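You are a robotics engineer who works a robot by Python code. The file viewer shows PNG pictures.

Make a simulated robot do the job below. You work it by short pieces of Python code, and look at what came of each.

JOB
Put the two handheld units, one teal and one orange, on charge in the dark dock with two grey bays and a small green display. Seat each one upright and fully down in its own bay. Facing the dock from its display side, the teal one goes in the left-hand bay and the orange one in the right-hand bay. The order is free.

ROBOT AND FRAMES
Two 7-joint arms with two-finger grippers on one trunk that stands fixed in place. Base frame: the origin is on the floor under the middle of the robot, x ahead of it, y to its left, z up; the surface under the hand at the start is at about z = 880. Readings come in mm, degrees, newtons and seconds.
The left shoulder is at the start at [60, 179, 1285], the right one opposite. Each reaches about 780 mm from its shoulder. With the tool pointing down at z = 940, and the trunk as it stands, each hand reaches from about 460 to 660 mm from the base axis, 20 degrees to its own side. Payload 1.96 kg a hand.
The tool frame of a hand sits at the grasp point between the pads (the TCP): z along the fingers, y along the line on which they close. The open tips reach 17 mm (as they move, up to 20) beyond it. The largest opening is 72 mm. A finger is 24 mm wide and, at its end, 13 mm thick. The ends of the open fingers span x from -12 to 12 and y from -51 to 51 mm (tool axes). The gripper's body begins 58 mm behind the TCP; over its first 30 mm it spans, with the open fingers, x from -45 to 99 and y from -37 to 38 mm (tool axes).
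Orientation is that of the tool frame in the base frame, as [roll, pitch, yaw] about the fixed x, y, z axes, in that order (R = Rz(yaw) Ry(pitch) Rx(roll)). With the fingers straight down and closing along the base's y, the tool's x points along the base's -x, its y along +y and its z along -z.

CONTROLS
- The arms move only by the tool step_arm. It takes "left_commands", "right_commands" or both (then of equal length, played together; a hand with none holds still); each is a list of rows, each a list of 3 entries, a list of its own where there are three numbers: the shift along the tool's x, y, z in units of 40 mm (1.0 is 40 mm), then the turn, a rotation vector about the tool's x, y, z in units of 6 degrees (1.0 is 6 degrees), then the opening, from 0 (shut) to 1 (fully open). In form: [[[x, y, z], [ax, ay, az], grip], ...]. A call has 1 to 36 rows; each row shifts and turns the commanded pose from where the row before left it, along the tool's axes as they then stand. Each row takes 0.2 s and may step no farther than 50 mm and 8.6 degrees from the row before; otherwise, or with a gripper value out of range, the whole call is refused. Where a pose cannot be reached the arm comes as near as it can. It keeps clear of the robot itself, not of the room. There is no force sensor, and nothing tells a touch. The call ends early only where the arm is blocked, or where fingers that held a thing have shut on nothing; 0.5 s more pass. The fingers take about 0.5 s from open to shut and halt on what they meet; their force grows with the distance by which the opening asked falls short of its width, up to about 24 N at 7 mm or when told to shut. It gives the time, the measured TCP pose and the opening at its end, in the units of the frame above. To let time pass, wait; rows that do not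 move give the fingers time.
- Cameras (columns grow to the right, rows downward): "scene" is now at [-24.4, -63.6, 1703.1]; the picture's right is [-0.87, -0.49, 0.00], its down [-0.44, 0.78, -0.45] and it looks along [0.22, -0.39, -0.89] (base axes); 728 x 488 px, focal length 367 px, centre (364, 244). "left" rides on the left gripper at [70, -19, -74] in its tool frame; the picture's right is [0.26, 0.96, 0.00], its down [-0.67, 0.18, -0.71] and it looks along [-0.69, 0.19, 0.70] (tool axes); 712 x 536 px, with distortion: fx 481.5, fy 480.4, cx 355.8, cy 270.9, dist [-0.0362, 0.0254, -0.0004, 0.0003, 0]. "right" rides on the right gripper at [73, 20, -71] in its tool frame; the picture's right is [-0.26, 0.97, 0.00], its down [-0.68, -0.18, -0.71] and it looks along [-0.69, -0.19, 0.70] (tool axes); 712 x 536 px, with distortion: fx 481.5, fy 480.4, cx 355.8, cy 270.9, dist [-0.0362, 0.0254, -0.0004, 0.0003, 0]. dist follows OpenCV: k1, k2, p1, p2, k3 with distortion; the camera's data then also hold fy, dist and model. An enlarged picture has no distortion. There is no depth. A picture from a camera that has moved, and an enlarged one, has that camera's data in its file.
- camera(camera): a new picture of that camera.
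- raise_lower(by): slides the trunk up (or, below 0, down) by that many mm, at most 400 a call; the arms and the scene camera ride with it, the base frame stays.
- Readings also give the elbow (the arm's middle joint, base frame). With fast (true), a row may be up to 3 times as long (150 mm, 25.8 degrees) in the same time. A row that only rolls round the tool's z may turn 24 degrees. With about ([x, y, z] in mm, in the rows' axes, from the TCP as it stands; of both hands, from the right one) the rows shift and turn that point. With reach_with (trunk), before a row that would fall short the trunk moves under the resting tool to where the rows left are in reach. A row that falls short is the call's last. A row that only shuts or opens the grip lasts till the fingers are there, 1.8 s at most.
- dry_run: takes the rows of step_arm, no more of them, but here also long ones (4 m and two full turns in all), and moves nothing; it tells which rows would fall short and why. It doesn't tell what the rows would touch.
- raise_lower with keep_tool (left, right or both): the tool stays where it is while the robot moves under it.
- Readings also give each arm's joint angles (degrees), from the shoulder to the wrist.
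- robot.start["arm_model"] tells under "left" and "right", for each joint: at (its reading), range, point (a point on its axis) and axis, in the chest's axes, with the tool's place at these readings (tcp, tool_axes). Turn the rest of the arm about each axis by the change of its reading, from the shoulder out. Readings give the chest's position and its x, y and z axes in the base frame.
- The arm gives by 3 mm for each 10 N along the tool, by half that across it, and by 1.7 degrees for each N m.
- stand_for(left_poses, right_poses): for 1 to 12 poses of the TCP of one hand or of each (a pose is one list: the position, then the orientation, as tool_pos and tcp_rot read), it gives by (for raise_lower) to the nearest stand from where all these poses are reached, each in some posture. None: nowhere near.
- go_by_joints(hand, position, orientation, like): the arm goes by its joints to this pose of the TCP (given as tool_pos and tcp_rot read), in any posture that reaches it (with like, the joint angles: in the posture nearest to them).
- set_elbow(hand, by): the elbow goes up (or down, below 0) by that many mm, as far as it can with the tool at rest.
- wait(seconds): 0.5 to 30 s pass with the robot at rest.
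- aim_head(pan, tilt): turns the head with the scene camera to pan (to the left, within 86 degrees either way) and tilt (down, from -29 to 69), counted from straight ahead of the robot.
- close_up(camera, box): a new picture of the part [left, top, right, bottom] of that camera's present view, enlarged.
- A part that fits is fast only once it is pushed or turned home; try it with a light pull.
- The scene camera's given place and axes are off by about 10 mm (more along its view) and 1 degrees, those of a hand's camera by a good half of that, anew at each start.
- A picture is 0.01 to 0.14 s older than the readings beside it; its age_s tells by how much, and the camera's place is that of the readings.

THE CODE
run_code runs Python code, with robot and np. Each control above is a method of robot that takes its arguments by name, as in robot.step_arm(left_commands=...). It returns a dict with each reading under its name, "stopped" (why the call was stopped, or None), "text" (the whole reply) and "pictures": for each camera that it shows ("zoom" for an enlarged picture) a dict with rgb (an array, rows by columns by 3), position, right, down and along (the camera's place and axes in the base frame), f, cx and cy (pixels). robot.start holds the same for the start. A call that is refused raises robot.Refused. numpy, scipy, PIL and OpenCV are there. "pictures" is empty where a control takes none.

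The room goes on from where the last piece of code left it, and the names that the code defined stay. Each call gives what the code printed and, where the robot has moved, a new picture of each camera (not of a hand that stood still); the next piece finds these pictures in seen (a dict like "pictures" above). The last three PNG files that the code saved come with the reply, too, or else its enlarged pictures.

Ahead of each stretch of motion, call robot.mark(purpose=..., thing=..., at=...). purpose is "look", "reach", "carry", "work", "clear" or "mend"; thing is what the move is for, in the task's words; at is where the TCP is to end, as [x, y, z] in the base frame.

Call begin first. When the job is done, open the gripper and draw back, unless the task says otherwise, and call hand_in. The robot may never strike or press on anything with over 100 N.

Request:
begin()

```text
The code runs in /workdir/runs/start0.
time_s: 0.0
left_tool_pos: [396.1, -70.2, 1119.7]
left_tcp_rot: [180.0, 0.0, 180.0]
left_finger_gap: 72.0
left_joint angles: [-34.1, 30.4, 2.6, 103.4, -1.8, 46.2, 37.6]
left_elbow: [195.9, 83.9, 1501.8]
right_tool_pos: [171.3, -508.6, 1098.5]
right_tcp_rot: [179.9, 0.0, -180.0]
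right_finger_gap: 72.0
right_joint angles: [70.5, 22.5, -1.2, 121.6, 0.8, 35.8, -72.2]
right_elbow: [104.1, -307.7, 1522.5]
trunk travel left (down, up): [-830.0, 160.0]
chest position: [1.4, -2.7, 1284.8]
chest axes: [[1.0, 0.0004, -0.001], [-0.0004, 1.0, 0.0017], [0.001, -0.0017, 1.0]]
head pan, tilt: [-60.8, 63.3]
at 0 s; pictures: scene, right, left
```

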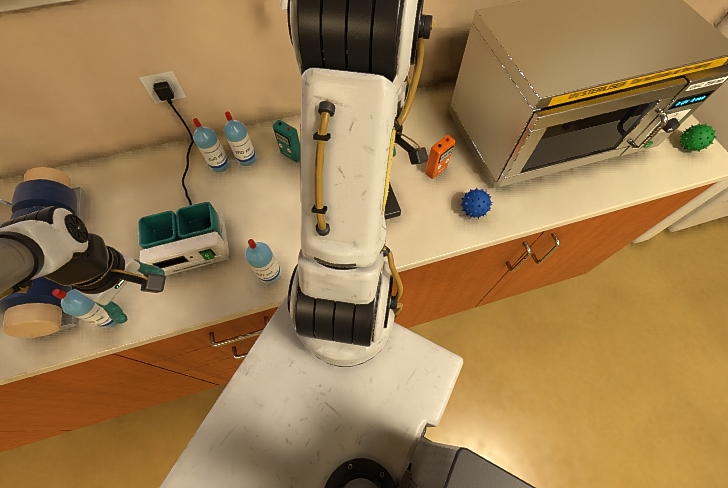

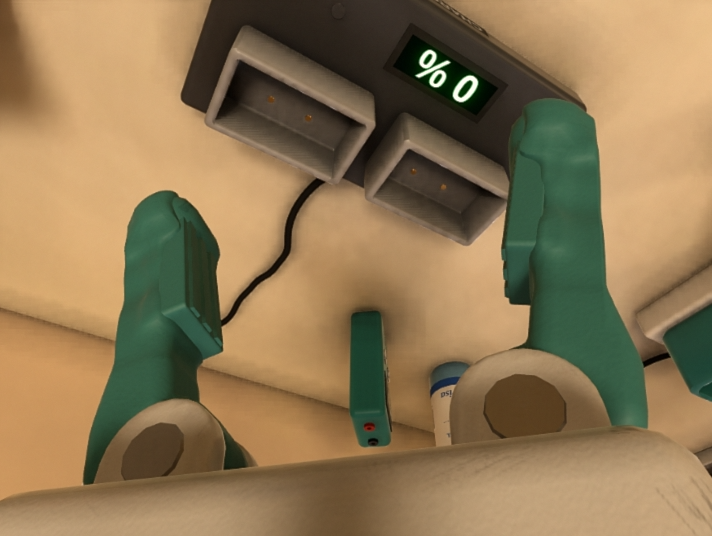

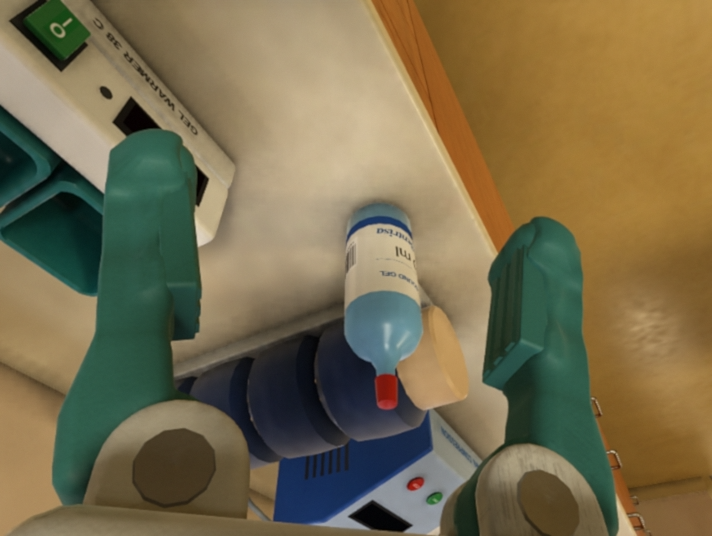

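```python
import json
s=robot.start
for k,v in s.items():
    if k not in('pictures','text'): print(k,v)
for c,p in s['pictures'].items():
    print(c,{k:v for k,v in p.items() if k!='rgb'})
z=robot.close_up(camera='scene',box=[250,90,490,250])
```

```text
stopped None
time_s 0.0
left_tool_pos [396.1, -70.2, 1119.7]
left_tcp_rot [180.0, 0.0, 180.0]
left_finger_gap 72.0
left_joint angles [-34.1, 30.4, 2.6, 103.4, -1.8, 46.2, 37.6]
left_elbow [195.9, 83.9, 1501.8]
right_tool_pos [171.3, -508.6, 1098.5]
right_tcp_rot [179.9, 0.0, -180.0]
right_finger_gap 72.0
right_joint angles [70.5, 22.5, -1.2, 121.6, 0.8, 35.8, -72.2]
right_elbow [104.1, -307.7, 1522.5]
trunk travel left (down, up) [-830.0, 160.0]
chest position [1.4, -2.7, 1284.8]
chest axes [[1.0, 0.0004, -0.001], [-0.0004, 1.0, 0.0017], [0.001, -0.0017, 1.0]]
head pan, tilt [-60.8, 63.3]
arm_model {'left': {'at': [-34.1, 30.39, 2.59, 103.42, -1.78, 46.2, 37.59], 'range': [[-129.0, 129.0], [-18.0, 155.0], [-147.0, 147.0], [2.0, 147.0], [-164.0, 164.0], [-115.0, 55.0], [-172.0, 172.0]], 'point': [[58.9, 180.5, -99.8], [58.8, 180.7, 0.2], [92.6, 157.8, 70.1], [195.4, 86.5, 215.8], [272.4, 28.6, 171.6], [394.3, -65.5, 24.6], [394.4, -65.6, -45.4]], 'axis': [[-0.001, 0.0017, 1.0], [0.5607, 0.828, -0.0008], [-0.4181, 0.2822, -0.8635], [0.5924, 0.8053, -0.0236], [-0.5728, 0.4417, 0.6905], [0.6097, 0.7926, -0.0012], [-0.0011, 0.0023, 1.0]], 'slides': [False, False, False, False, False, False, False], 'tcp': [394.5, -65.9, -163.4], 'tool_axes': [[-1.0, -0.0003, -0.0011], [-0.0003, 1.0, -0.0023], [0.0011, -0.0023, -1.0]]}, 'right': {'at': [70.51, 22.5, -1.17, 121.64, 0.75, 35.82, -72.19], 'range': [[-129.0, 129.0], [-18.0, 155.0], [-147.0, 147.0], [2.0, 147.0], [-164.0, 164.0], [-115.0, 55.0], [-172.0, 172.0]], 'point': [[58.9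, -176.6, -99.3], [58.8, -176.4, 0.7], [69.0, -205.5, 75.6], [103.0, -303.7, 237.2], [130.0, -386.3, 176.4], [168.3, -505.3, 4.1], [168.3, -505.5, -65.9]], 'axis': [[0.001, -0.0017, -1.0], [0.9427, 0.3337, 0.0004], [0.1268, -0.3593, 0.9246], [0.9488, 0.3158, -0.0074], [0.1798, -0.5592, -0.8093], [0.9521, 0.3058, 0.0003], [0.0011, -0.0024, -1.0]], 'slides': [False, False, False, False, False, False, False], 'tcp': [168.5, -505.8, -183.9], 'tool_axes': [[-1.0, 0.0002, -0.0011], [0.0002, 1.0, -0.0024], [0.0011, -0.0024, -1.0]]}}
scene {'position': array([ -24.4,  -63.6, 1703.1]), 'right': array([-0.873 , -0.4878,  0.    ]), 'down': array([-0.436 ,  0.7804, -0.4482]), 'along': array([ 0.2186, -0.3913, -0.8939]), 'f': 366.7, 'cx': 364.0, 'cy': 244.0, 'age_s': 0.12}
right {'position': array([  97.4, -489.8, 1168. ]), 'right': array([2.615e-01, 9.652e-01, 1.000e-04]), 'down': array([ 0.6757, -0.1831,  0.7141]), 'along': array([ 0.6893, -0.1867, -0.7   ]), 'f': 481.5, 'cx': 355.8, 'cy': 270.9, 'fy': 480.4, 'dist': array([-0.0362,  0.0254, -0.0004,  0.0003,  0.    ]), 'model': 'radial', 'age_s': 0.119}
left {'position': array([ 327.7,  -88.4, 1193.9]), 'right': array([-2.618e-01,  9.651e-01,  6.000e-04]), 'down': array([0.6752, 0.1827, 0.7147]), 'along': array([ 0.6896,  0.1875, -0.6994]), 'f': 481.5, 'cx': 355.8, 'cy': 270.9, 'fy': 480.4, 'dist': array([-0.0362,  0.0254, -0.0004,  0.0003,  0.    ]), 'model': 'radial', 'age_s': 0.139}
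at 0 s; pictures: 002_zoom.png
```

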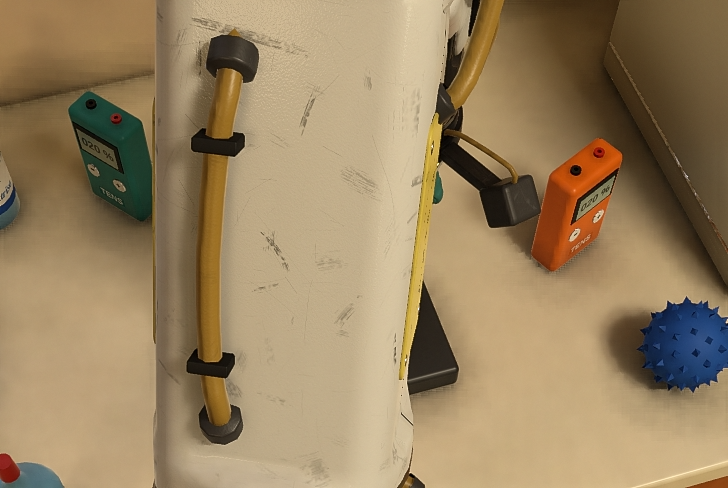

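```python
import cv2
from PIL import Image
from scipy.spatial.transform import Rotation as Rot
def ray(p,u,v):
    f=p['f'];fy=p.get('fy',f)
    if p.get('dist') is not None and 'dist' in p:
        K=np.array([[f,0,p['cx']],[0,fy,p['cy']],[0,0,1.]])
        x,y=cv2.undistortPoints(np.array([[[u,v]]],float),K,np.array(p['dist'],float))[0,0]
    else:
        x=(u-p['cx'])/f;y=(v-p['cy'])/fy
    d=np.array(p['right'])*x+np.array(p['down'])*y+np.array(p['along'])
    return np.array(p['position'],float),d/np.linalg.norm(d)
def onz(p,u,v,z):
    o,d=ray(p,u,v);return o+d*(z-o[2])/d[2]
def proj(p,P):
    q=np.array(P,float)-p['position']
    x=q@p['right']/(q@p['along']);y=q@p['down']/(q@p['along'])
    if 'dist' in p and p['dist'] is not None:
        k1,k2,p1,p2,k3=p['dist'];r2=x*x+y*y;k=1+k1*r2+k2*r2*r2+k3*r2**3
        x,y=x*k+2*p1*x*y+p2*(r2+2*x*x),y*k+p1*(r2+2*y*y)+2*p2*x*y
    return np.array([p['cx']+p['f']*x,p['cy']+p.get('fy',p['f'])*y])
def tri(rs):
    A=np.zeros((3,3));b=np.zeros(3)
    for o,d in rs:
        M=np.eye(3)-np.outer(d,d);A+=M;b+=M@o
    P=np.linalg.solve(A,b)
    return P,[np.linalg.norm(np.cross(P-o,d)) for o,d in rs]
Z={}
def zoom(name,cam,box):
    r=robot.close_up(camera=cam,box=box);p=r['pictures']['zoom'];Z[name]=p
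    print(name,{k:v for k,v in p.items() if k!='rgb'},p['rgb'].shape)
    return p
zoom('s_teal','scene',[255,110,330,170]);zoom('s_or','scene',[405,125,480,185]);zoom('r_teal','right',[280,300,480,460]);
```

```text
s_teal {'position': array([ -24.4,  -63.6, 1703.1]), 'right': array([-0.873 , -0.4878,  0.    ]), 'down': array([-0.436 ,  0.7804, -0.4482]), 'along': array([ 0.2186, -0.3913, -0.8939]), 'f': 2982.7, 'cx': 945.5, 'cy': 1089.9, 'age_s': 0.12} (488, 728, 3)
s_or {'position': array([ -24.4,  -63.6, 1703.1]), 'right': array([-0.873 , -0.4878,  0.    ]), 'down': array([-0.436 ,  0.7804, -0.4482]), 'along': array([ 0.2186, -0.3913, -0.8939]), 'f': 2982.7, 'cx': -274.5, 'cy': 967.9, 'age_s': 0.12} (488, 728, 3)
r_teal {'position': array([  97.4, -489.8, 1168. ]), 'right': array([2.615e-01, 9.652e-01, 1.000e-04]), 'down': array([ 0.6757, -0.1831,  0.7141]), 'along': array([ 0.6893, -0.1867, -0.7   ]), 'f': 1603.7, 'cx': 274.6, 'cy': -97.2, 'age_s': 0.119} (539, 712, 3)
at 0 s; pictures: 003_zoom.png, 004_zoom.png, 005_zoom.png
```

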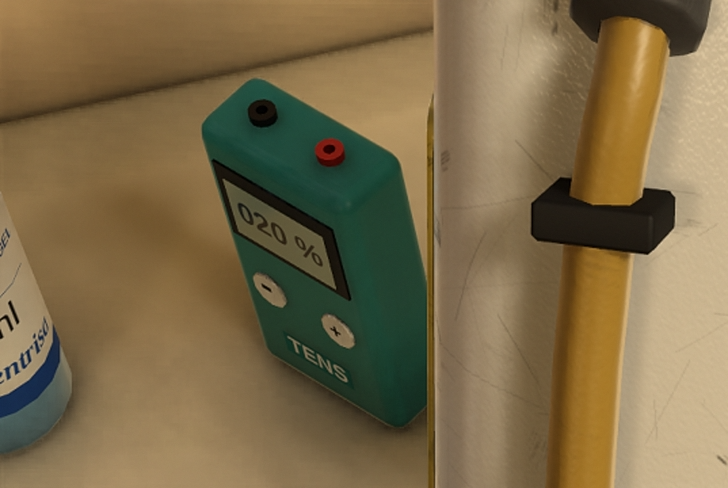

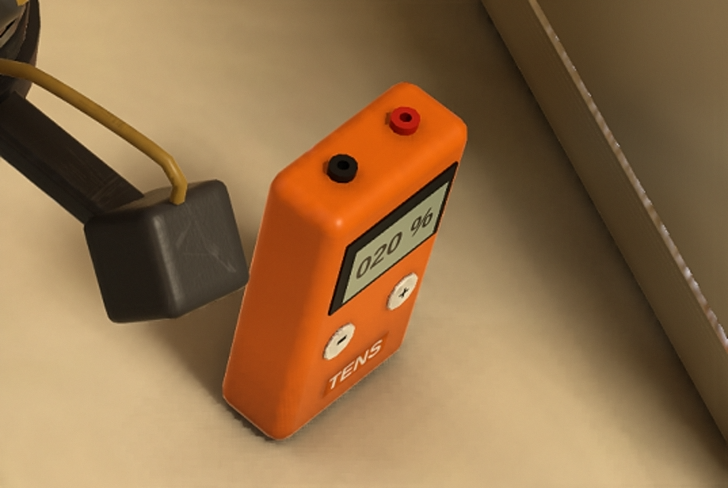

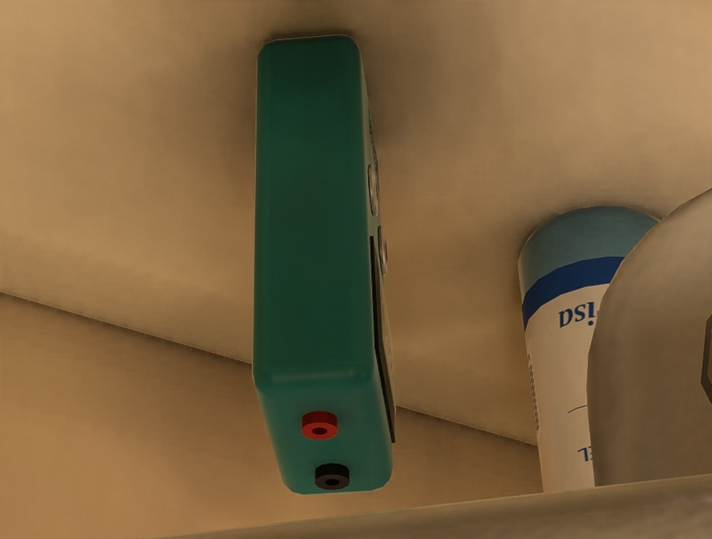

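```python
zoom('r_bayR','right',[180,15,400,195]);zoom('r_bayL','right',[340,95,540,255]);zoom('r_dock','right',[160,0,620,320]);
```

```text
r_bayR {'position': array([  97.4, -489.8, 1168. ]), 'right': array([2.615e-01, 9.652e-01, 1.000e-04]), 'down': array([ 0.6757, -0.1831,  0.7141]), 'along': array([ 0.6893, -0.1867, -0.7   ]), 'f': 1417.7, 'cx': 552.1, 'cy': 763.0, 'age_s': 0.119} (539, 712, 3)
r_bayL {'position': array([  97.4, -489.8, 1168. ]), 'right': array([2.615e-01, 9.652e-01, 1.000e-04]), 'down': array([ 0.6757, -0.1831,  0.7141]), 'along': array([ 0.6893, -0.1867, -0.7   ]), 'f': 1605.4, 'cx': 72.9, 'cy': 592.0, 'age_s': 0.119} (539, 712, 3)
r_dock {'position': array([  97.4, -489.8, 1168. ]), 'right': array([2.615e-01, 9.652e-01, 1.000e-04]), 'down': array([ 0.6757, -0.1831,  0.7141]), 'along': array([ 0.6893, -0.1867, -0.7   ]), 'f': 736.6, 'cx': 303.0, 'cy': 420.9, 'age_s': 0.119} (539, 712, 3)
at 0 s; pictures: 006_zoom.png, 007_zoom.png, 008_zoom.png
```

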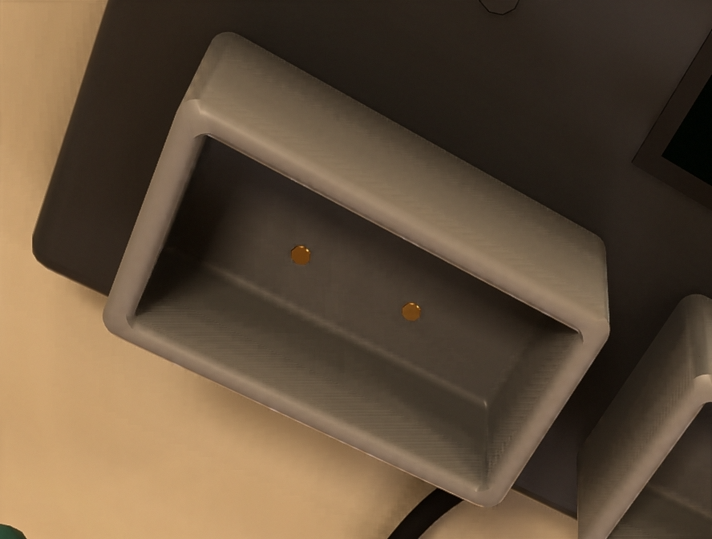

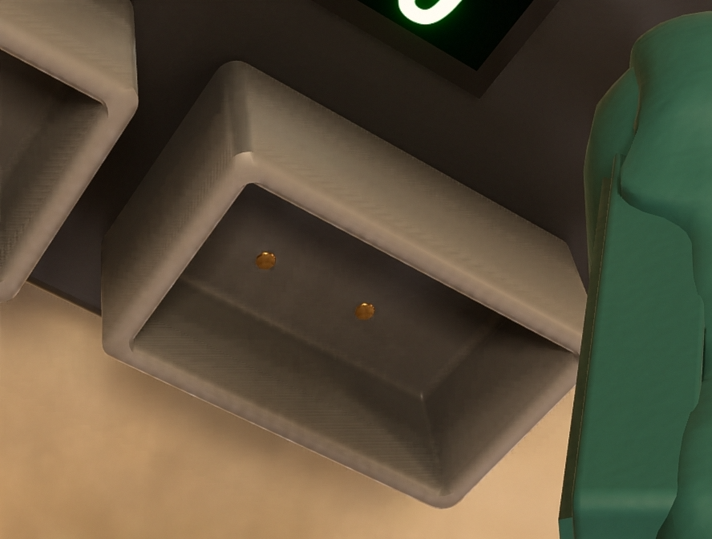

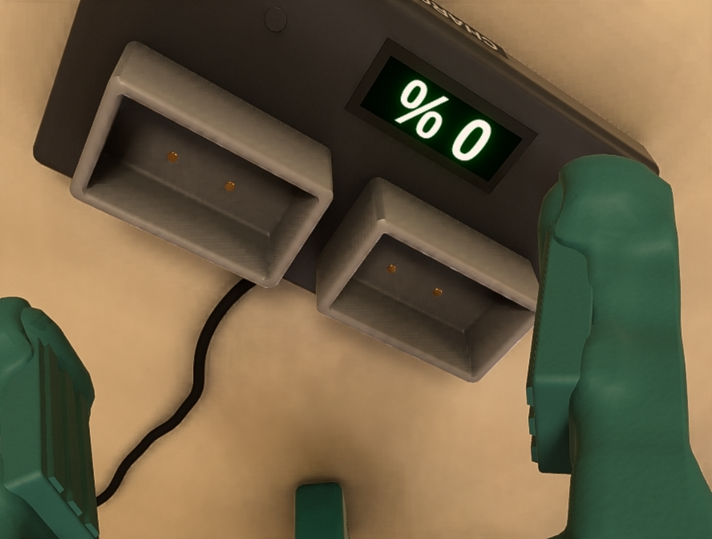

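```python
np.set_printoptions(precision=1,suppress=True)
st,so,rt=Z['s_teal'],Z['s_or'],Z['r_teal']
print('teal red',tri([ray(st,330,149),ray(rt,319,430)]))
print('teal blk',tri([ray(st,262,110),ray(rt,332,481)]))
for z in (870,880,890):
    print(z,'teal base scene',onz(st,270,356,z),onz(st,402,428,z),'right',onz(rt,258,42,z),onz(rt,358,36,z))
    print('  or base',onz(so,222,398,z),onz(so,280,441,z),onz(so,399,350,z))
for z in (980,990,1000,1010):
    print(z,'or',onz(so,342,165,z),onz(so,405,118,z),'teal',onz(st,262,110,z),onz(st,330,149,z))
bR,bL=Z['r_bayR'],Z['r_bayL']
for z in (920,930,940,950):
    a=[onz(bR,*p,z) for p in [(205,133),(585,335),(487,490),(130,322)]]
    b=[onz(bL,*p,z) for p in [(249,180),(585,358),(444,492),(130,348)]]
    for q in (a,b):
        print(z,np.array(q)[:,:2].ravel(),[round(np.linalg.norm(q[i]-q[(i+1)%4]),1) for i in range(4)],np.mean(q,0))
for z in (900,910,920):
    print(z,onz(bR,301,255,z),onz(bR,411,312,z),onz(bL,265,261,z),onz(bL,365,311,z))
```

```text
teal red (array([ 500.3, -587.7,  965.3]), [np.float64(1.8523107669103496), np.float64(1.852310766910273)])
teal blk (array([ 529.4, -590.8,  966.1]), [np.float64(1.410356596217041), np.float64(1.4103565962170934)])
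870 teal base scene [ 532.3 -566.3  870. ] [ 473.1 -562.3  870. ] right [ 445.5 -589.1  870. ] [ 450.4 -560.4  870. ]
  or base [ 137.  -704.3  870. ] [ 111.9 -697.4  870. ] [  91.9 -753.2  870. ]
880 teal base scene [ 525.6 -560.3  880. ] [ 467.1 -556.4  880. ] right [ 433.8 -585.8  880. ] [ 438.6 -558.   880. ]
  or base [ 135.1 -696.6  880. ] [ 110.3 -689.8  880. ] [  90.5 -745.   880. ]
890 teal base scene [ 518.9 -554.2  890. ] [ 461.2 -550.4  890. ] right [ 422.1 -582.4  890. ] [ 426.7 -555.6  890. ]
  or base [ 133.1 -688.9  890. ] [ 108.7 -682.2  890. ] [  89.1 -736.7  890. ]
980 or [ 121.  -720.3  980. ] [ 111.5 -747.6  980. ] teal [ 519.8 -582.6  980. ] [ 490.9 -579.4  980. ]
990 or [ 119.  -711.2  990. ] [ 109.6 -738.2  990. ] teal [ 512.2 -575.4  990. ] [ 483.8 -572.3  990. ]
1000 or [ 117.  -702.1 1000. ] [ 107.7 -728.7 1000. ] teal [ 504.7 -568.2 1000. ] [ 476.7 -565.2 1000. ]
1010 or [ 115. -693. 1010.] [ 105.8 -719.3 1010. ] teal [ 497.2 -561.1 1010. ] [ 469.5 -558.  1010. ]
920 [ 176.6 -573.1  230.5 -519.3  259.4 -547.8  205.3 -602. ] [np.float64(76.1), np.float64(40.6), np.float64(76.6), np.float64(40.7)] [ 218.  -560.5  920. ]
920 [ 250.3 -499.3  305.4 -444.2  333.1 -473.9  280.2 -528. ] [np.float64(77.9), np.float64(40.7), np.float64(75.7), np.float64(41.4)] [ 292.2 -486.3  920. ]
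930 [ 173.4 -569.7  225.1 -518.1  252.9 -545.4  201.  -597.5] [np.float64(73.0), np.float64(38.9), np.float64(73.5), np.float64(39.1)] [ 213.1 -557.7  930. ]
930 [ 244.1 -498.9  297.  -446.   323.6 -474.5  272.8 -526.5] [np.float64(74.8), np.float64(39.0), np.float64(72.7), np.float64(39.8)] [ 284.4 -486.5  930. ]
940 [ 170.2 -566.4  219.8 -516.9  246.4 -543.1  196.6 -592.9] [np.float64(70.0), np.float64(37.3), np.float64(70.4), np.float64(37.4)] [ 208.2 -554.8  940. ]
940 [ 238.  -498.5  288.6 -447.9  314.1 -475.2  265.4 -524.9] [np.float64(71.6), np.float64(37.4), np.float64(69.6), np.float64(38.1)] [ 276.5 -486.6  940. ]
950 [ 167.  -563.   214.4 -515.8  239.8 -540.8  192.3 -588.4] [np.float64(66.9), np.float64(35.7), np.float64(67.3), np.float64(35.8)] [ 203.4 -552.   950. ]
950 [ 231.8 -498.2  280.2 -449.7  304.6 -475.8  258.1 -523.4] [np.float64(68.5), np.float64(35.7), np.float64(66.6), np.float64(36.4)] [ 268.7 -486.8  950. ]
900 [ 209.8 -571.7  900. ] [ 227.  -554.7  900. ] [ 281.3 -500.4  900. ] [ 298.4 -483.   900. ]
910 [ 205.6 -568.6  910. ] [ 222.2 -552.3  910. ] [ 274.4 -500.   910. ] [ 290.9 -483.2  910. ]
920 [ 201.4 -565.6  920. ] [ 217.3 -549.9  920. ] [ 267.6 -499.6  920. ] [ 283.4 -483.5  920. ]
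at 0 s; pictures: none, as the robot has not moved
```

```python
S0=dict(robot.start['pictures'])
zoom('r_fA','right',[110,180,270,380]);zoom('r_fB','right',[470,90,630,320]);zoom('s_right','scene',[380,20,620,240]);
sc=S0['scene']
for n,(u,v) in dict(ster_bl=(452,112),ster_fl=(497,188),ball=(477,205),b1=(220,165),b2=(246,159),b3=(270,272),b4=(115,315),warm_r=(229,257),warm_rb=(224,228),wall1=(100,157),wall2=(300,117),edge1=(100,355),edge2=(600,213),dock=(400,216)).items():
    print(n,onz(sc,u,v,848))
```

```text
r_fA {'position': array([  97.4, -489.8, 1168. ]), 'right': array([0.3, 1. , 0. ]), 'down': array([ 0.7, -0.2,  0.7]), 'along': array([ 0.7, -0.2, -0.7]), 'f': 1282.8, 'cx': 801.0, 'cy': 244.5, 'age_s': 0.119} (539, 712, 3)
r_fB {'position': array([  97.4, -489.8, 1168. ]), 'right': array([0.3, 1. , 0. ]), 'down': array([ 0.7, -0.2,  0.7]), 'along': array([ 0.7, -0.2, -0.7]), 'f': 1113.7, 'cx': -96.9, 'cy': 423.7, 'age_s': 0.119} (539, 712, 3)
s_right {'position': array([ -24.4,  -63.6, 1703.1]), 'right': array([-0.9, -0.5,  0. ]), 'down': array([-0.4,  0.8, -0.4]), 'along': array([ 0.2, -0.4, -0.9]), 'f': 813.5, 'cx': 62.3, 'cy': 496.9, 'age_s': 0.12} (488, 728, 3)
ster_bl [ 169.4 -984.9  848. ]
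ster_fl [ -57.  -775.7  848. ]
ball [ -28.5 -694.8  848. ]
b1 [ 678.4 -458.1  848. ]
b2 [ 625.7 -513.   848. ]
b3 [ 352.5 -254.   848. ]
b4 [609.5  15.8 848. ]
warm_r [ 468.6 -236.6  848. ]
warm_rb [ 534.  -297.5  848. ]
wall1 [1007.7 -308.2  848. ]
wall2 [ 579.8 -730.9  848. ]
edge1 [569.5  99.3 848. ]
edge2 [-330.5 -834.   848. ]
dock [ 140.9 -559.7  848. ]
at 0 s; pictures: 009_zoom.png, 010_zoom.png, 011_zoom.png
```

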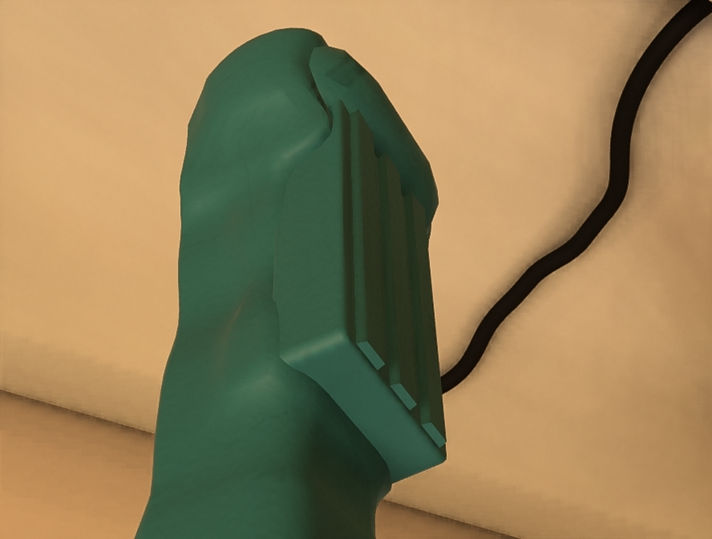

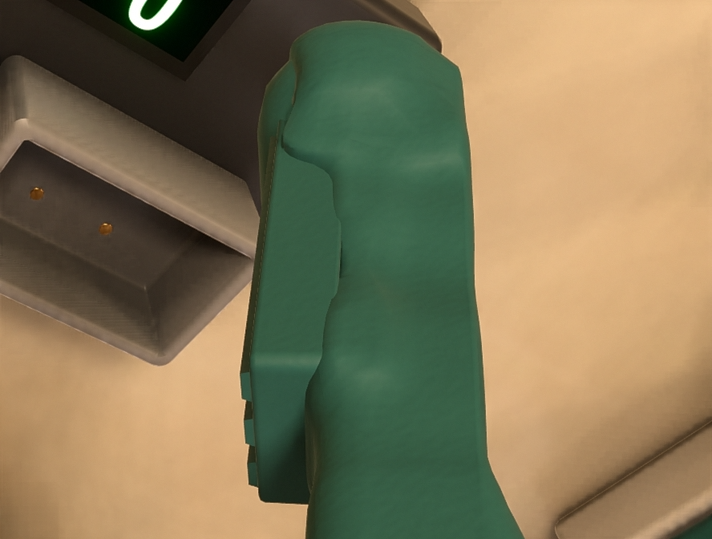

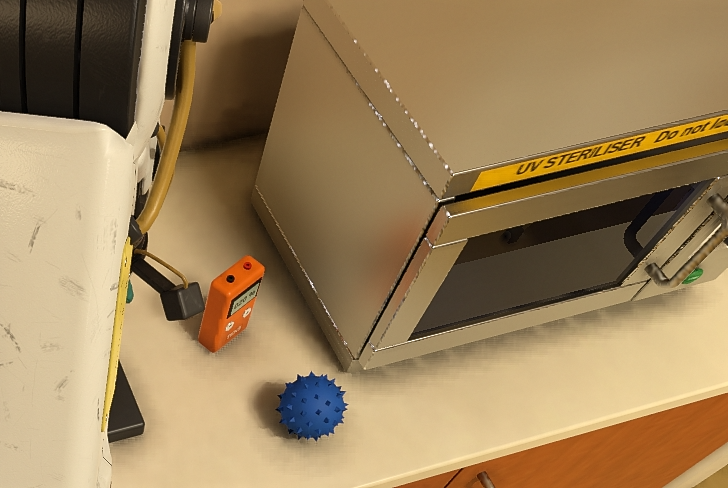

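```python
def save(name,p,gain=1.0,pts=None):
    im=np.clip(p['rgb'].astype(float)*gain,0,255).astype(np.uint8).copy()
    if pts is not None:
        for q in pts: cv2.drawMarker(im,(int(round(q[0])),int(round(q[1]))),(255,0,255),cv2.MARKER_CROSS,7,1)
    Image.fromarray(im).save(name+'.png')
zoom('r_pA','right',[165,290,245,360]);zoom('r_pB','right',[470,235,550,310])
save('pA',Z['r_pA'],2.0);save('pB',Z['r_pB'],2.0)
def RT(rpy): return Rot.from_euler('xyz',rpy,degrees=True).as_matrix()
def pose(r): return np.array(r['right_tool_pos'],float),RT(r['right_tcp_rot'])
def Rg(az,lean):
    # az: direction of the tool's -x (horizontal); lean>0: wrist goes to the camera (+x) side
    return Rot.from_euler('z',az,degrees=True).as_matrix()@np.diag([-1.,1,-1])@Rot.from_euler('y',-lean,degrees=True).as_matrix()
def rows_from(poses,grips,p0,R0):
    rows=[];p,R=p0,R0
    for (q,Q),g in zip(poses,grips):
        rows.append([list(map(float,R.T@(q-p)/40)),list(map(float,Rot.from_matrix(R.T@Q).as_rotvec(degrees=True)/6)),float(g)])
        p,R=q,Q
    return rows
cur=robot.start
p0,R0=pose(cur)
print(Rg(0,30))
for lean in (10,15,20,25,30):
    Q=Rg(-6,lean);g=np.array([515,-589,942.])
    r=robot.dry_run(right_commands=rows_from([(g-80*Q[:,2],Q),(g,Q),(g+[-10,5,40],Q),(np.array([292,-486,1040.]),Rg(45,lean)),(np.array([292,-486,970.]),Rg(45,lean))],[1]*5,p0,R0))
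    print(lean,r['text'])
```

```text
r_pA {'position': array([  97.4, -489.8, 1168. ]), 'right': array([0.3, 1. , 0. ]), 'down': array([ 0.7, -0.2,  0.7]), 'along': array([ 0.7, -0.2, -0.7]), 'f': 3665.8, 'cx': 1509.9, 'cy': -146.0, 'age_s': 0.119} (539, 712, 3)
r_pB {'position': array([  97.4, -489.8, 1168. ]), 'right': array([0.3, 1. , 0. ]), 'down': array([ 0.7, -0.2,  0.7]), 'along': array([ 0.7, -0.2, -0.7]), 'f': 3435.2, 'cx': -748.6, 'cy': 257.6, 'age_s': 0.119} (539, 712, 3)
[[-0.9  0.   0.5]
 [ 0.   1.   0. ]
 [-0.5  0.  -0.9]]
10 right hand would fall short: row 1, 2, 3 (row 1: joint 6 at its end (1 is at the shoulder); short by 10.0 mm and 0.0 degrees; another posture of the arm reaches the last pose; with reach_with the robot looks for a place from which the rows are in reach)
15 right hand would fall short: row 2 (row 2: joint 6 at its end (1 is at the shoulder); short by 17.0 mm and 0.0 degrees; another posture of the arm reaches the last pose; with reach_with the robot looks for a place from which the rows are in reach)
20 every row is in reach
25 every row is in reach
30 every row is in reach
at 0 s; pictures: scene, pA.png, pB.png
```

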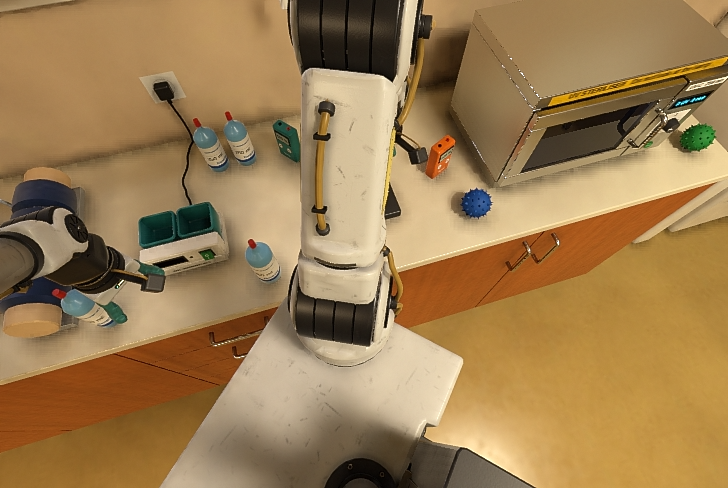

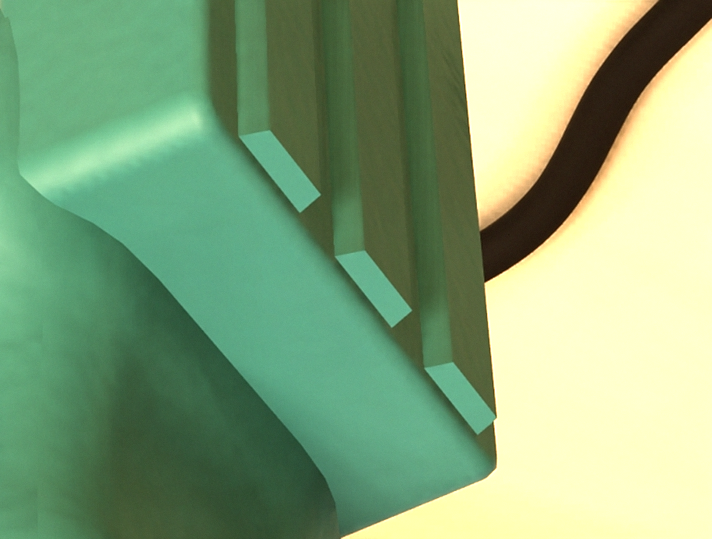

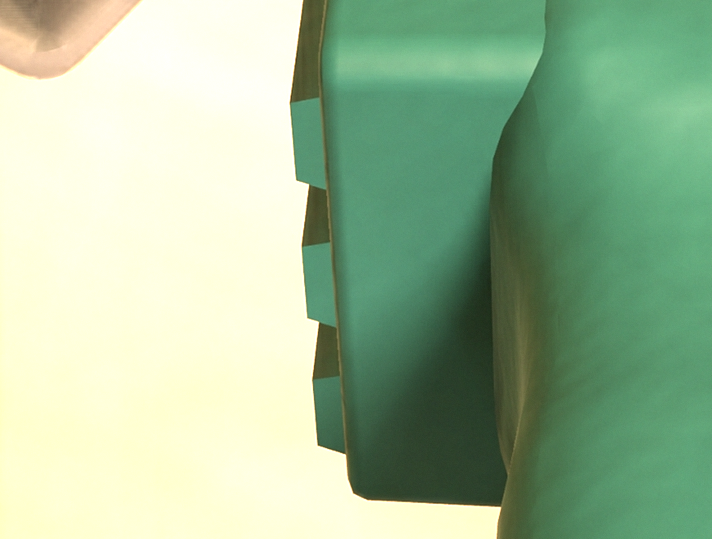

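```python
from scipy.optimize import least_squares
np.set_printoptions(precision=2,suppress=True)
pr=S0['right']
Cn=R0.T@np.array([pr['right'],pr['down'],pr['along']]).T; tn=R0.T@(pr['position']-p0)
print(Cn.round(4).tolist(),tn)
U,_,Vt=np.linalg.svd(Cn);Cn=U@Vt
A=[(269,130),(321,195),(364,251),(412,311),(452,362),(496.5,418)]
B=[(290,102.5),(296.5,180),(301.5,247),(307.5,318),(312.5,379.5),(317.5,445)]
def padres(dt,dr,q):
    C=Cn@Rot.from_rotvec(dr,degrees=True).as_matrix();t=tn+dt
    pitch,w,z,h=q
    xs=[pitch+w,pitch-w,w,-w,-pitch+w,-pitch-w];res=[]
    for pts,p,y in((A,Z['r_pA'],-h),(B,Z['r_pB'],h)):
        for x,uv in zip(xs,pts):
            c=C.T@(np.array([x,y,z])-t)
            res+= [p['cx']+p['f']*c[0]/c[2]-uv[0],p['cy']+p['f']*c[1]/c[2]-uv[1]]
    return np.array(res)
def f(x): return np.r_[padres(x[:3],x[3:6],x[6:10])/0.7,x[:3]/4,x[3:6]/0.6,(x[9]-36)/0.3]
r=least_squares(f,np.r_[np.zeros(6),7,2,-12,36]);print(r.x,r.fun,np.sqrt(np.diag(np.linalg.inv(r.jac.T@r.jac))))
```

```text
[[-0.2615, -0.6757, -0.6893], [0.9652, -0.1819, -0.1879], [0.0016, -0.7144, 0.6997]] [ 73.9   18.92 -69.47]
[ 7.89  5.83 -0.    0.34 -0.17  0.03  6.19  1.64  4.83 35.88] [ 0.53  0.49 -0.86  0.01  0.18 -0.81 -0.56 -0.57  0.5   0.35  0.2   0.53
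  0.22  0.29 -0.18  0.44  0.25 -0.72 -0.14  0.05 -0.28 -0.5   0.15  0.43
  1.97  1.46 -0.    0.57 -0.28  0.06 -0.41] [0.71 0.29 4.   0.13 0.11 0.03 0.05 0.02 4.05 0.3 ]
at 0 s; pictures: none, as the robot has not moved
```

```python
def f(x): return np.r_[padres(x[:3],x[3:6],x[6:10])/0.7,x[:3]/4,x[3:6]/0.6]
r=least_squares(f,np.r_[np.zeros(6),7,2,-12,36]);print(r.x,np.sqrt(np.diag(np.linalg.inv(r.jac.T@r.jac))))
dt,dr=r.x[:3],r.x[3:6];padq=r.x[6:]
def tray(p,u,v):
    C=Cn@Rot.from_rotvec(dr,degrees=True).as_matrix()
    return tn+dt,C@np.array([(u-p['cx'])/p['f'],(v-p['cy'])/p['f'],1])
for uv in [(365,341),(359,113)]:
    o,d=tray(Z['r_fA'],*uv);print(o+d*(padq[0]+padq[1]-o[0])/d[0])
for uv in [(446,442),(429,240)]:
    o,d=tray(Z['r_fA'],*uv);print(o+d*(-padq[0]-padq[1]-o[0])/d[0])
def fix(p,ps):
    q=dict(p);P,R=ps;C=R@Cn@Rot.from_rotvec(dr,degrees=True).as_matrix()
    q['position']=P+R@(tn+dt);q['right'],q['down'],q['along']=C.T;return q
rt2=fix(rt,(p0,R0))
print('teal red',tri([ray(st,330,149),ray(rt2,319,430)]))
print('teal blk',tri([ray(st,262,110),ray(rt2,332,481)]))
print('plus',tri([ray(st,336,331),ray(rt2,377,189)]))
print('minus',tri([ray(st,267,289),ray(rt2,386,251)]))
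print('disp',tri([ray(st,333,229),ray(rt2,381,343)]),tri([ray(st,351,300),ray(rt2,372,237)]),tri([ray(st,213,161),ray(rt2,394,442)]))
```

```text
[-0.95  3.14  0.    0.33 -0.16  0.04  5.52  1.46 -3.23 31.99] [3.83 1.18 4.   0.13 0.11 0.03 0.29 0.08 5.31 1.68]
[  6.98 -32.17  -3.17]
[  6.98 -41.26  28.15]
[ -6.98 -32.03  -3.23]
[ -6.98 -39.77  23.61]
teal red (array([ 500.42, -586.83,  963.73]), [np.float64(3.4792397197432057), np.float64(3.479239719743337)])
teal blk (array([ 529.73, -590.15,  964.28]), [np.float64(3.064299465210825), np.float64(3.0642994652111537)])
plus (array([ 500.86, -568.33,  890.31]), [np.float64(5.5762781821901735), np.float64(5.57627818219034)])
minus (array([ 532.88, -572.37,  891.05]), [np.float64(4.913605379474105), np.float64(4.913605379473766)])
disp (array([ 489.16, -567.28,  948.17]), [np.float64(5.329686022128519), np.float64(5.329686022128376)]) (array([ 489.48, -567.98,  913.76]), [np.float64(4.879486081287308), np.float64(4.879486081286964)]) (array([ 541.95, -573.99,  949.07]), [np.float64(3.339395103816098), np.float64(3.3393951038160505)])
at 0 s; pictures: none, as the robot has not moved
```

```python
from scipy.spatial.transform import Slerp
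from scipy.interpolate import PchipInterpolator
def ease(n,a=0.3):
    t=np.linspace(0,1,n+1)[1:];v=1/(1-a)
    return np.where(t<a,v*t*t/(2*a),np.where(t>1-a,1-v*(1-t)**2/(2*a),v*(t-a/2)))
def interp(pa,Ra,pb,Rb,s):
    return pa+(pb-pa)*s,Ra@Rot.from_rotvec(Rot.from_matrix(Ra.T@Rb).as_rotvec()*s).as_matrix()
def show(r):
    print(r['stopped'],r['time_s'],r['right_tool_pos'],r['right_tcp_rot'],'gap',r['right_finger_gap'],r['right_joint angles'],'chest',r.get('chest position'),'left',r.get('left_tool_pos'))
def line(pb,Rb,grip,step=38,turn=6.5,start=None):
    global cur
    pa,Ra=start or pose(cur);pb=np.array(pb,float)
    n=int(np.ceil(max(np.linalg.norm(pb-pa)/step,np.degrees(Rot.from_matrix(Ra.T@Rb).magnitude())/turn)/0.7));n=max(n,2)
    ps=[interp(pa,Ra,pb,Rb,s) for s in ease(n)]
    cur=robot.step_arm(right_commands=rows_from(ps,[grip]*n,pa,Ra));show(cur)
V={0:dict(pose=(p0,R0),pic=S0['right'],r=robot.start)}
def keep(k):
    V[k]=dict(pose=pose(cur),pic=robot.camera(camera='right')['pictures']['right'],r=cur)
LEAN=22
Qt=Rg(-6.5,LEAN);gt=np.array([515,-589,936.]);pre=gt-85*Qt[:,2]
pm,Rm=interp(p0,R0,pre,Qt,0.25);Rm=interp(p0,R0,pre,Qt,0.12)[1]
for P in ([300,-486,910],[222,-563,910]): print(proj(fix(S0['right'],(pm,Rm)),P))
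robot.mark(purpose='reach',thing='teal handheld unit',at=list(map(float,gt)))
line(pm,Rm,1);keep(1)
```

```text
[456.12  83.78]
[251.28 -35.13]
None 2.0 [246.0, -527.6, 1079.0] [-180.0, 2.5, 179.4] gap 72.0 [64.0, 32.1, 1.2, 110.6, 2.7, 36.0, -64.6] chest [1.6, -2.8, 1284.8] left [395.8, -70.3, 1120.1]
at 2 s; pictures: scene, right
```

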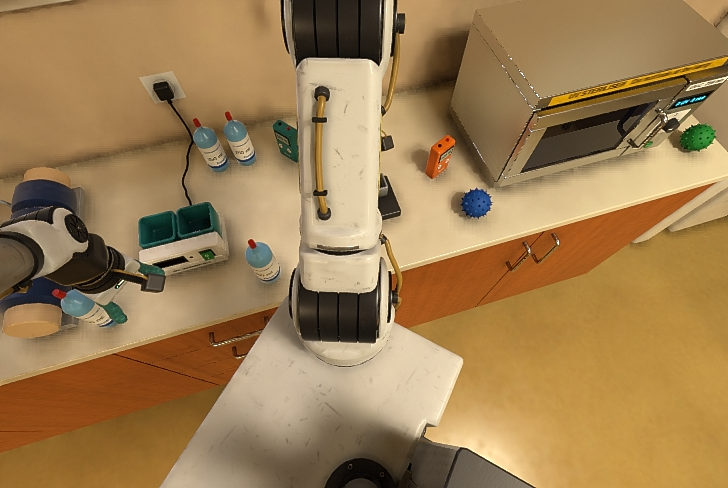

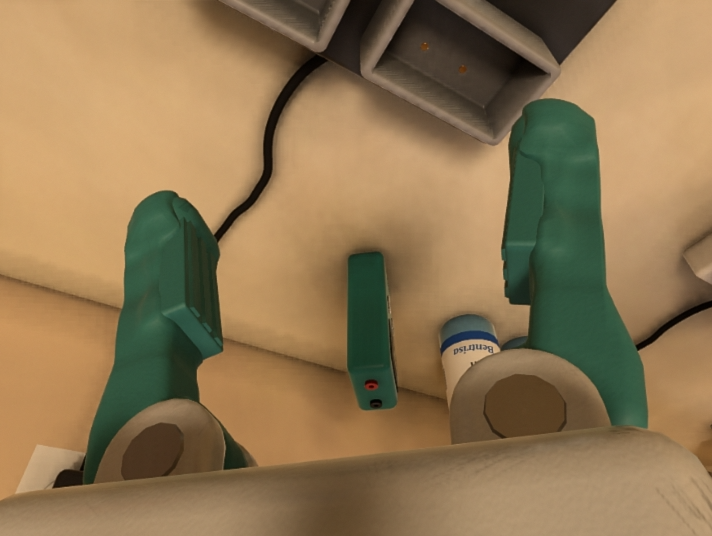

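```python
zoom('r1_bayL','right',[350,0,570,160]);zoom('r1_teal','right',[290,240,520,420]);zoom('r1_bayR','right',[210,0,380,110]);
```

```text
r1_bayL {'position': array([ 170. , -506.9, 1145. ]), 'right': array([0.27, 0.96, 0.01]), 'down': array([ 0.64, -0.19,  0.74]), 'along': array([ 0.72, -0.2 , -0.67]), 'f': 1541.0, 'cx': 18.7, 'cy': 880.8, 'age_s': 0.143} (539, 712, 3)
r1_teal {'position': array([ 170. , -506.9, 1145. ]), 'right': array([0.27, 0.96, 0.01]), 'down': array([ 0.64, -0.19,  0.74]), 'along': array([ 0.72, -0.2 , -0.67]), 'f': 1429.3, 'cx': 208.7, 'cy': 92.0, 'age_s': 0.143} (539, 712, 3)
r1_bayR {'position': array([ 170. , -506.9, 1145. ]), 'right': array([0.27, 0.96, 0.01]), 'down': array([ 0.64, -0.19,  0.74]), 'along': array([ 0.72, -0.2 , -0.67]), 'f': 1996.8, 'cx': 611.0, 'cy': 1141.3, 'age_s': 0.143} (539, 712, 3)
at 2 s; pictures: 023_zoom.png, 024_zoom.png, 025_zoom.png
```

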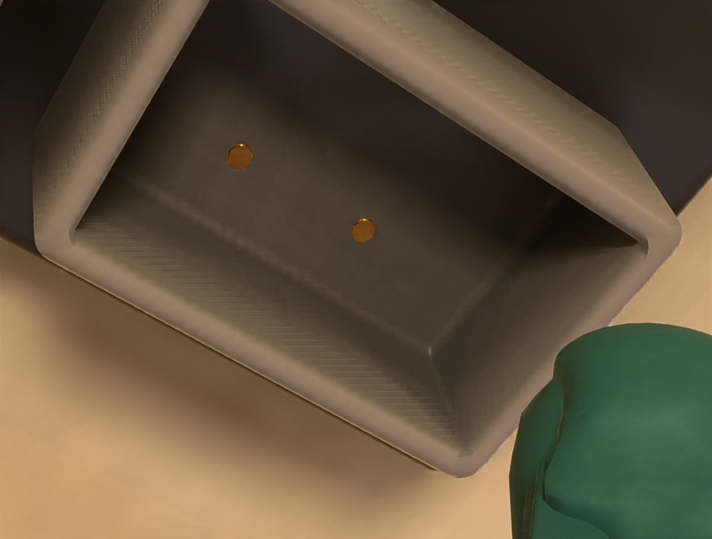

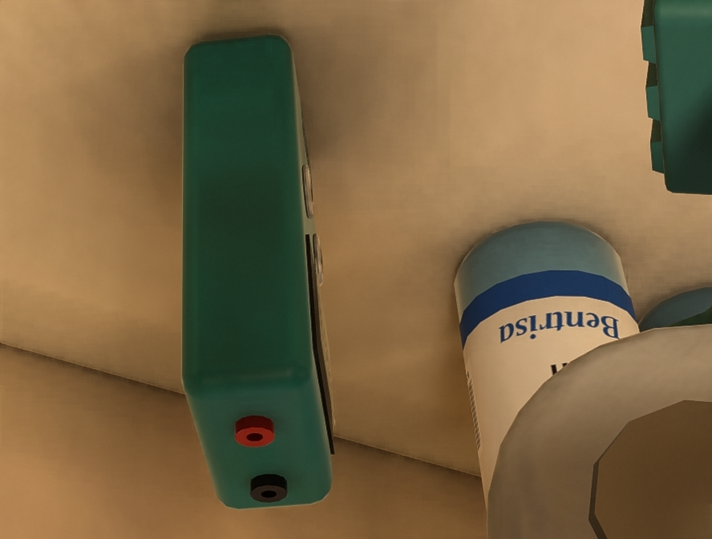

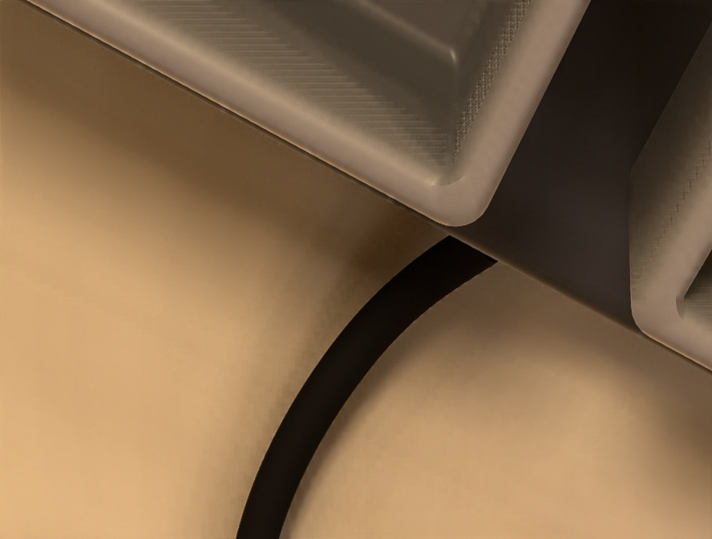

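```python
OBS=[] # (name, zoom key, view key, u, v, sigma)
def ob(zk,vk,sig=1.0,**pts):
    for n,(u,v) in pts.items(): OBS.append((n,zk,vk,u,v,sig))
ob('r_teal',0,tr=(319.5,430.5),tb=(332.5,481),tdisp=(394,442))
ob('r1_teal',1,tr=(255,436.5),tb=(269,493.5),tdisp=(333,454))
ob('s_teal','s',tr=(330,149),tb=(262,110),tdisp=(213,161))
ob('r_bayL',0,L1=(265.5,261),L2=(365,311.5))
ob('r1_bayL',1,L1=(239.5,157),L2=(363,230.5))
ob('r_bayL',0,2,Lf=(422.5,397),Lr=(130,348))
ob('r1_bayL',1,2,Lf=(430,351),Lr=(72,241))
ob('r_bayR',0,2,Rf=(486,403))
ob('r1_bayR',1,2,Rf=(453,54))
def tri_all():
    for n in dict.fromkeys(o[0] for o in OBS):
        rs=[ray(fix(Z[o[1]],V[o[2]]['pose']),o[3],o[4]) for o in OBS if o[0]==n and o[2]!='s']
        if len(rs)>1:
            P,e=tri(rs);print(n,P,np.array(e))
tri_all()
for k in V:
    P,R=V[k]['pose'];p=V[k]['pic'];print(R.T@(p['position']-P),Rot.from_matrix(Cn.T@R.T@np.array([p['right'],p['down'],p['along']]).T).as_rotvec(degrees=True))
```

```text
tr [ 454.24 -573.14  985.1 ] [0.14 0.14]
tb [ 489.26 -578.48  981.43] [0.19 0.19]
tdisp [ 501.48 -564.03  966.75] [0.17 0.17]
L1 [ 275.53 -497.47  906.31] [0.21 0.21]
L2 [ 292.23 -480.69  906.26] [0.2 0.2]
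Lf [ 314.85 -472.42  908.27] [0.3 0.3]
Lr [ 267.58 -522.81  935.35] [0.08 0.08]
Rf [ 245.05 -541.71  908.35] [0.33 0.33]
[ 73.9   18.92 -69.47] [ 0.  0. -0.]
[ 73.26  19.9  -69.26] [-0.12  0.04  0.05]
at 2 s; pictures: none, as the robot has not moved
```

```python
def rv(v): return Rot.from_rotvec(v,degrees=True).as_matrix()
def camR(p):
    U,_,Vt=np.linalg.svd(np.array([p['right'],p['down'],p['along']]).T);return U@Vt
PT={}
def BA(extra=None,verbose=True):
    global dt,dr,sdt,sdr,padq,PV
    names=list(dict.fromkeys(o[0] for o in OBS));vk=[k for k in V]
    for n in names:
        if n not in PT:
            rs=[ray(fix(Z[o[1]],V[o[2]]['pose']) if o[2]!='s' else Z[o[1]],o[3],o[4]) for o in OBS if o[0]==n]
            PT[n]=tri(rs)[0] if len(rs)>1 else rs[0][0]+rs[0][1]*(920-rs[0][0][2])/rs[0][1][2]
    n0=16+6*len(vk)
    def unpack(x):
        P={n:x[n0+3*i:n0+3*i+3] for i,n in enumerate(names)}
        W={k:(V[k]['pose'][0]+x[16+6*i:19+6*i],V[k]['pose'][1]@rv(x[19+6*i:22+6*i])) for i,k in enumerate(vk)}
        return P,W
    def f(x):
        P,W=unpack(x);res=[];Cc=Cn@rv(x[3:6]);Sr=rv(x[13:16])
        for n,zk,k,u,v,sg in OBS:
            p=Z[zk]
            if k=='s': C=camR(p)@Sr;t=p['position']+x[10:13]
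            else: C=W[k][1]@Cc;t=W[k][0]+W[k][1]@(tn+x[:3])
            c=C.T@(P[n]-t);res+=[(p['cx']+p['f']*c[0]/c[2]-u)/sg,(p['cy']+p['f']*c[1]/c[2]-v)/sg]
        pn=x[16:n0].reshape(-1,6)/np.array([.4,.4,.4,.1,.1,.1])
        return np.r_[res,padres(x[:3],x[3:6],x[6:10])/1.0,(tn+x[:3]-[73,20,-71])/4,x[3:6]/0.6,x[10:13]/10,x[13:16]/1.0,pn.ravel(),extra(P) if extra else []]
    r=least_squares(f,np.r_[dt,dr,padq,np.zeros(6+6*len(vk)),np.concatenate([PT[n] for n in names])])
    x=r.x;sd=np.sqrt(np.diag(np.linalg.pinv(r.jac.T@r.jac)))
    dt,dr,padq,sdt,sdr=x[:3],x[3:6],x[6:10],x[10:13],x[13:16]
    P,PV=unpack(x);PT.update(P)
    if verbose:
        print('cost',r.cost,'dt',dt,sd[:3],'dr',dr,sd[3:6],'pad',padq,'scene',sdt,sdr)
        for i,n in enumerate(names): print(n,P[n],sd[n0+3*i:n0+3*i+3])
        print([(o[0],o[1],r.fun[2*i:2*i+2].round(1).tolist()) for i,o in enumerate(OBS) if np.abs(r.fun[2*i:2*i+2]).max()>1.8])
        print(x[16:n0].reshape(-1,6))
def sfix(p):
    q=dict(p);q['position']=p['position']+sdt;q['right'],q['down'],q['along']=(camR(p)@rv(sdr)).T;return q
ob('r_teal',0,1.5,ia=(591,304));ob('r1_teal',1,1.5,ia=(531,316))
ob('r_teal',0,1.5,tdb=(372,237));ob('r1_teal',1,1.5,tdb=(308,236));ob('s_teal','s',1.5,tdb=(351,300))
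ex=lambda P:[(P['tr'][2]-P['tb'][2])/0.1,(P['L1'][2]-P['L2'][2])/0.1]
BA(ex)
a=fix(Z['r_teal'],PV[0]);b=fix(Z['r1_teal'],PV[1])
print(tri([ray(a,308,37),ray(b,238,39)]))
for z in (870,875,880): print(onz(a,308,37,z),onz(b,238,39,z),onz(sfix(st),402,428,z))
zt=PT['tr'][2];print('orange',onz(sfix(so),342,165,zt),onz(sfix(so),405,118,zt))
pa,Ra=pose(cur)
for lean in (0,5,10,15):
    Q=Rg(-6.5,lean);g=(PT['tr']+PT['tb'])/2-[0,0,24]
    r=robot.dry_run(right_commands=rows_from([(g-80*Q[:,2],Q),(g,Q),(g+[-10,5,60],Q),(np.array([286,-489,1050.]),Rg(45,lean)),(np.array([286,-489,975.]),Rg(45,lean))],[1]*5,pa,Ra))
    print(lean,r['text'])
```

```text
cost 4.358628681000659 dt [-2.23  2.76 -2.04] [3.71 1.16 3.95] dr [ 0.34 -0.16  0.03] [0.17 0.15 0.04] pad [ 5.42  1.44 -6.4  31.44] scene [-4.73  0.56 -4.99] [-0.42  0.55  1.07]
tr [ 463.73 -575.56  982.63] [7.53 2.14 5.89]
tb [ 491.98 -579.25  982.63] [7.95 2.21 5.89]
tdisp [ 504.85 -564.78  967.51] [8.14 2.04 6.09]
L1 [ 277.01 -497.87  907.74] [4.   1.27 5.06]
L2 [ 293.71 -481.05  907.74] [4.05 1.29 5.07]
Lf [ 316.39 -472.77  909.73] [4.46 1.36 5.65]
Lr [ 269.11 -523.26  936.76] [4.11 1.31 5.25]
Rf [ 246.5  -542.32  909.66] [3.98 1.36 5.34]
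ia [ 542.7  -509.03  912.07] [13.1   1.62  9.04]
tdb [ 454.47 -558.07  935.16] [7.74 2.03 6.8 ]
[]
[[-0.06 -0.07 -0.02  0.03  0.03  0.  ]
 [ 0.07  0.07  0.03 -0.03 -0.02 -0.  ]]
(array([ 443.92, -571.84,  872.52]), [np.float64(0.13577212242785838), np.float64(0.13577212242782175)])
[ 446.8  -572.69  870.  ] [ 446.46 -572.32  870.  ] [ 449.02 -560.72  870.  ]
[ 441.02 -571.27  875.  ] [ 441.5  -571.11  875.  ] [ 446.13 -557.71  875.  ]
[ 435.23 -569.84  880.  ] [ 436.54 -569.9   880.  ] [ 443.25 -554.71  880.  ]
orange [  97.73 -706.87  982.63] [  87.73 -733.46  982.63]
0 right hand would fall short: row 1, 2, 3 (row 1: joint 6 at its end (1 is at the shoulder); short by 47.0 mm and 2.0 degrees; another posture of the arm reaches the last pose; with reach_with the robot looks for a place from which the rows are in reach)
5 right hand would fall short: row 2 (row 2: joint 6 at its end (1 is at the shoulder); short by 80.0 mm and 1.0 degrees; another posture of the arm reaches the last pose; with reach_with the robot looks for a place from which the rows are in reach)
10 every row is in reach
15 every row is in reach
at 2 s; pictures: scene
```

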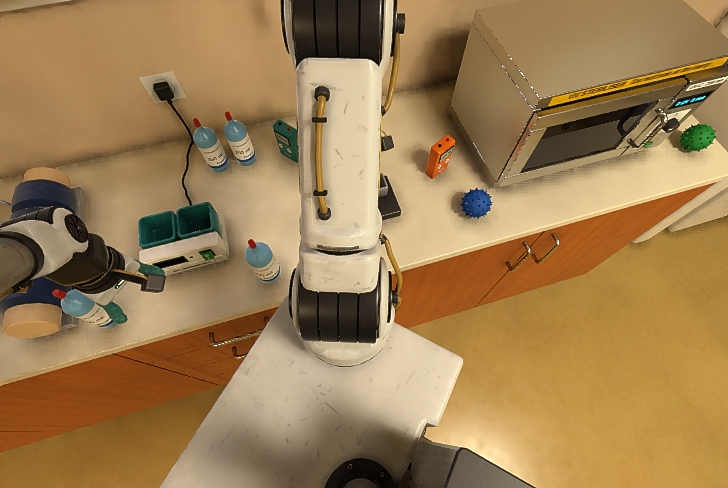

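```python
LEAN=15
Qt=Rg(-7.3,LEAN);gt=np.array([477.5,-577.4,958.]);pre=gt-72*Qt[:,2]
robot.mark(purpose='reach',thing='teal handheld unit',at=list(map(float,gt)))
line(pre,Qt,1);keep(2)
for n in('tr','tb','tdisp','ia'): print(n,proj(fix(V[2]['pic'],V[2]['pose']),PT[n]))
```

```text
None 4.4 [460.1, -575.7, 1027.7] [-180.0, 15.0, 172.3] gap 72.0 [50.6, 62.7, 4.6, 65.8, 8.8, 40.4, -47.4] chest [2.7, -2.3, 1284.7] left [395.9, -70.3, 1120.1]
tr [343.89 139.54]
tb [369.04 202.11]
tdisp [417.73 176.57]
ia [547.62  93.82]
at 4 s; pictures: scene, right
```

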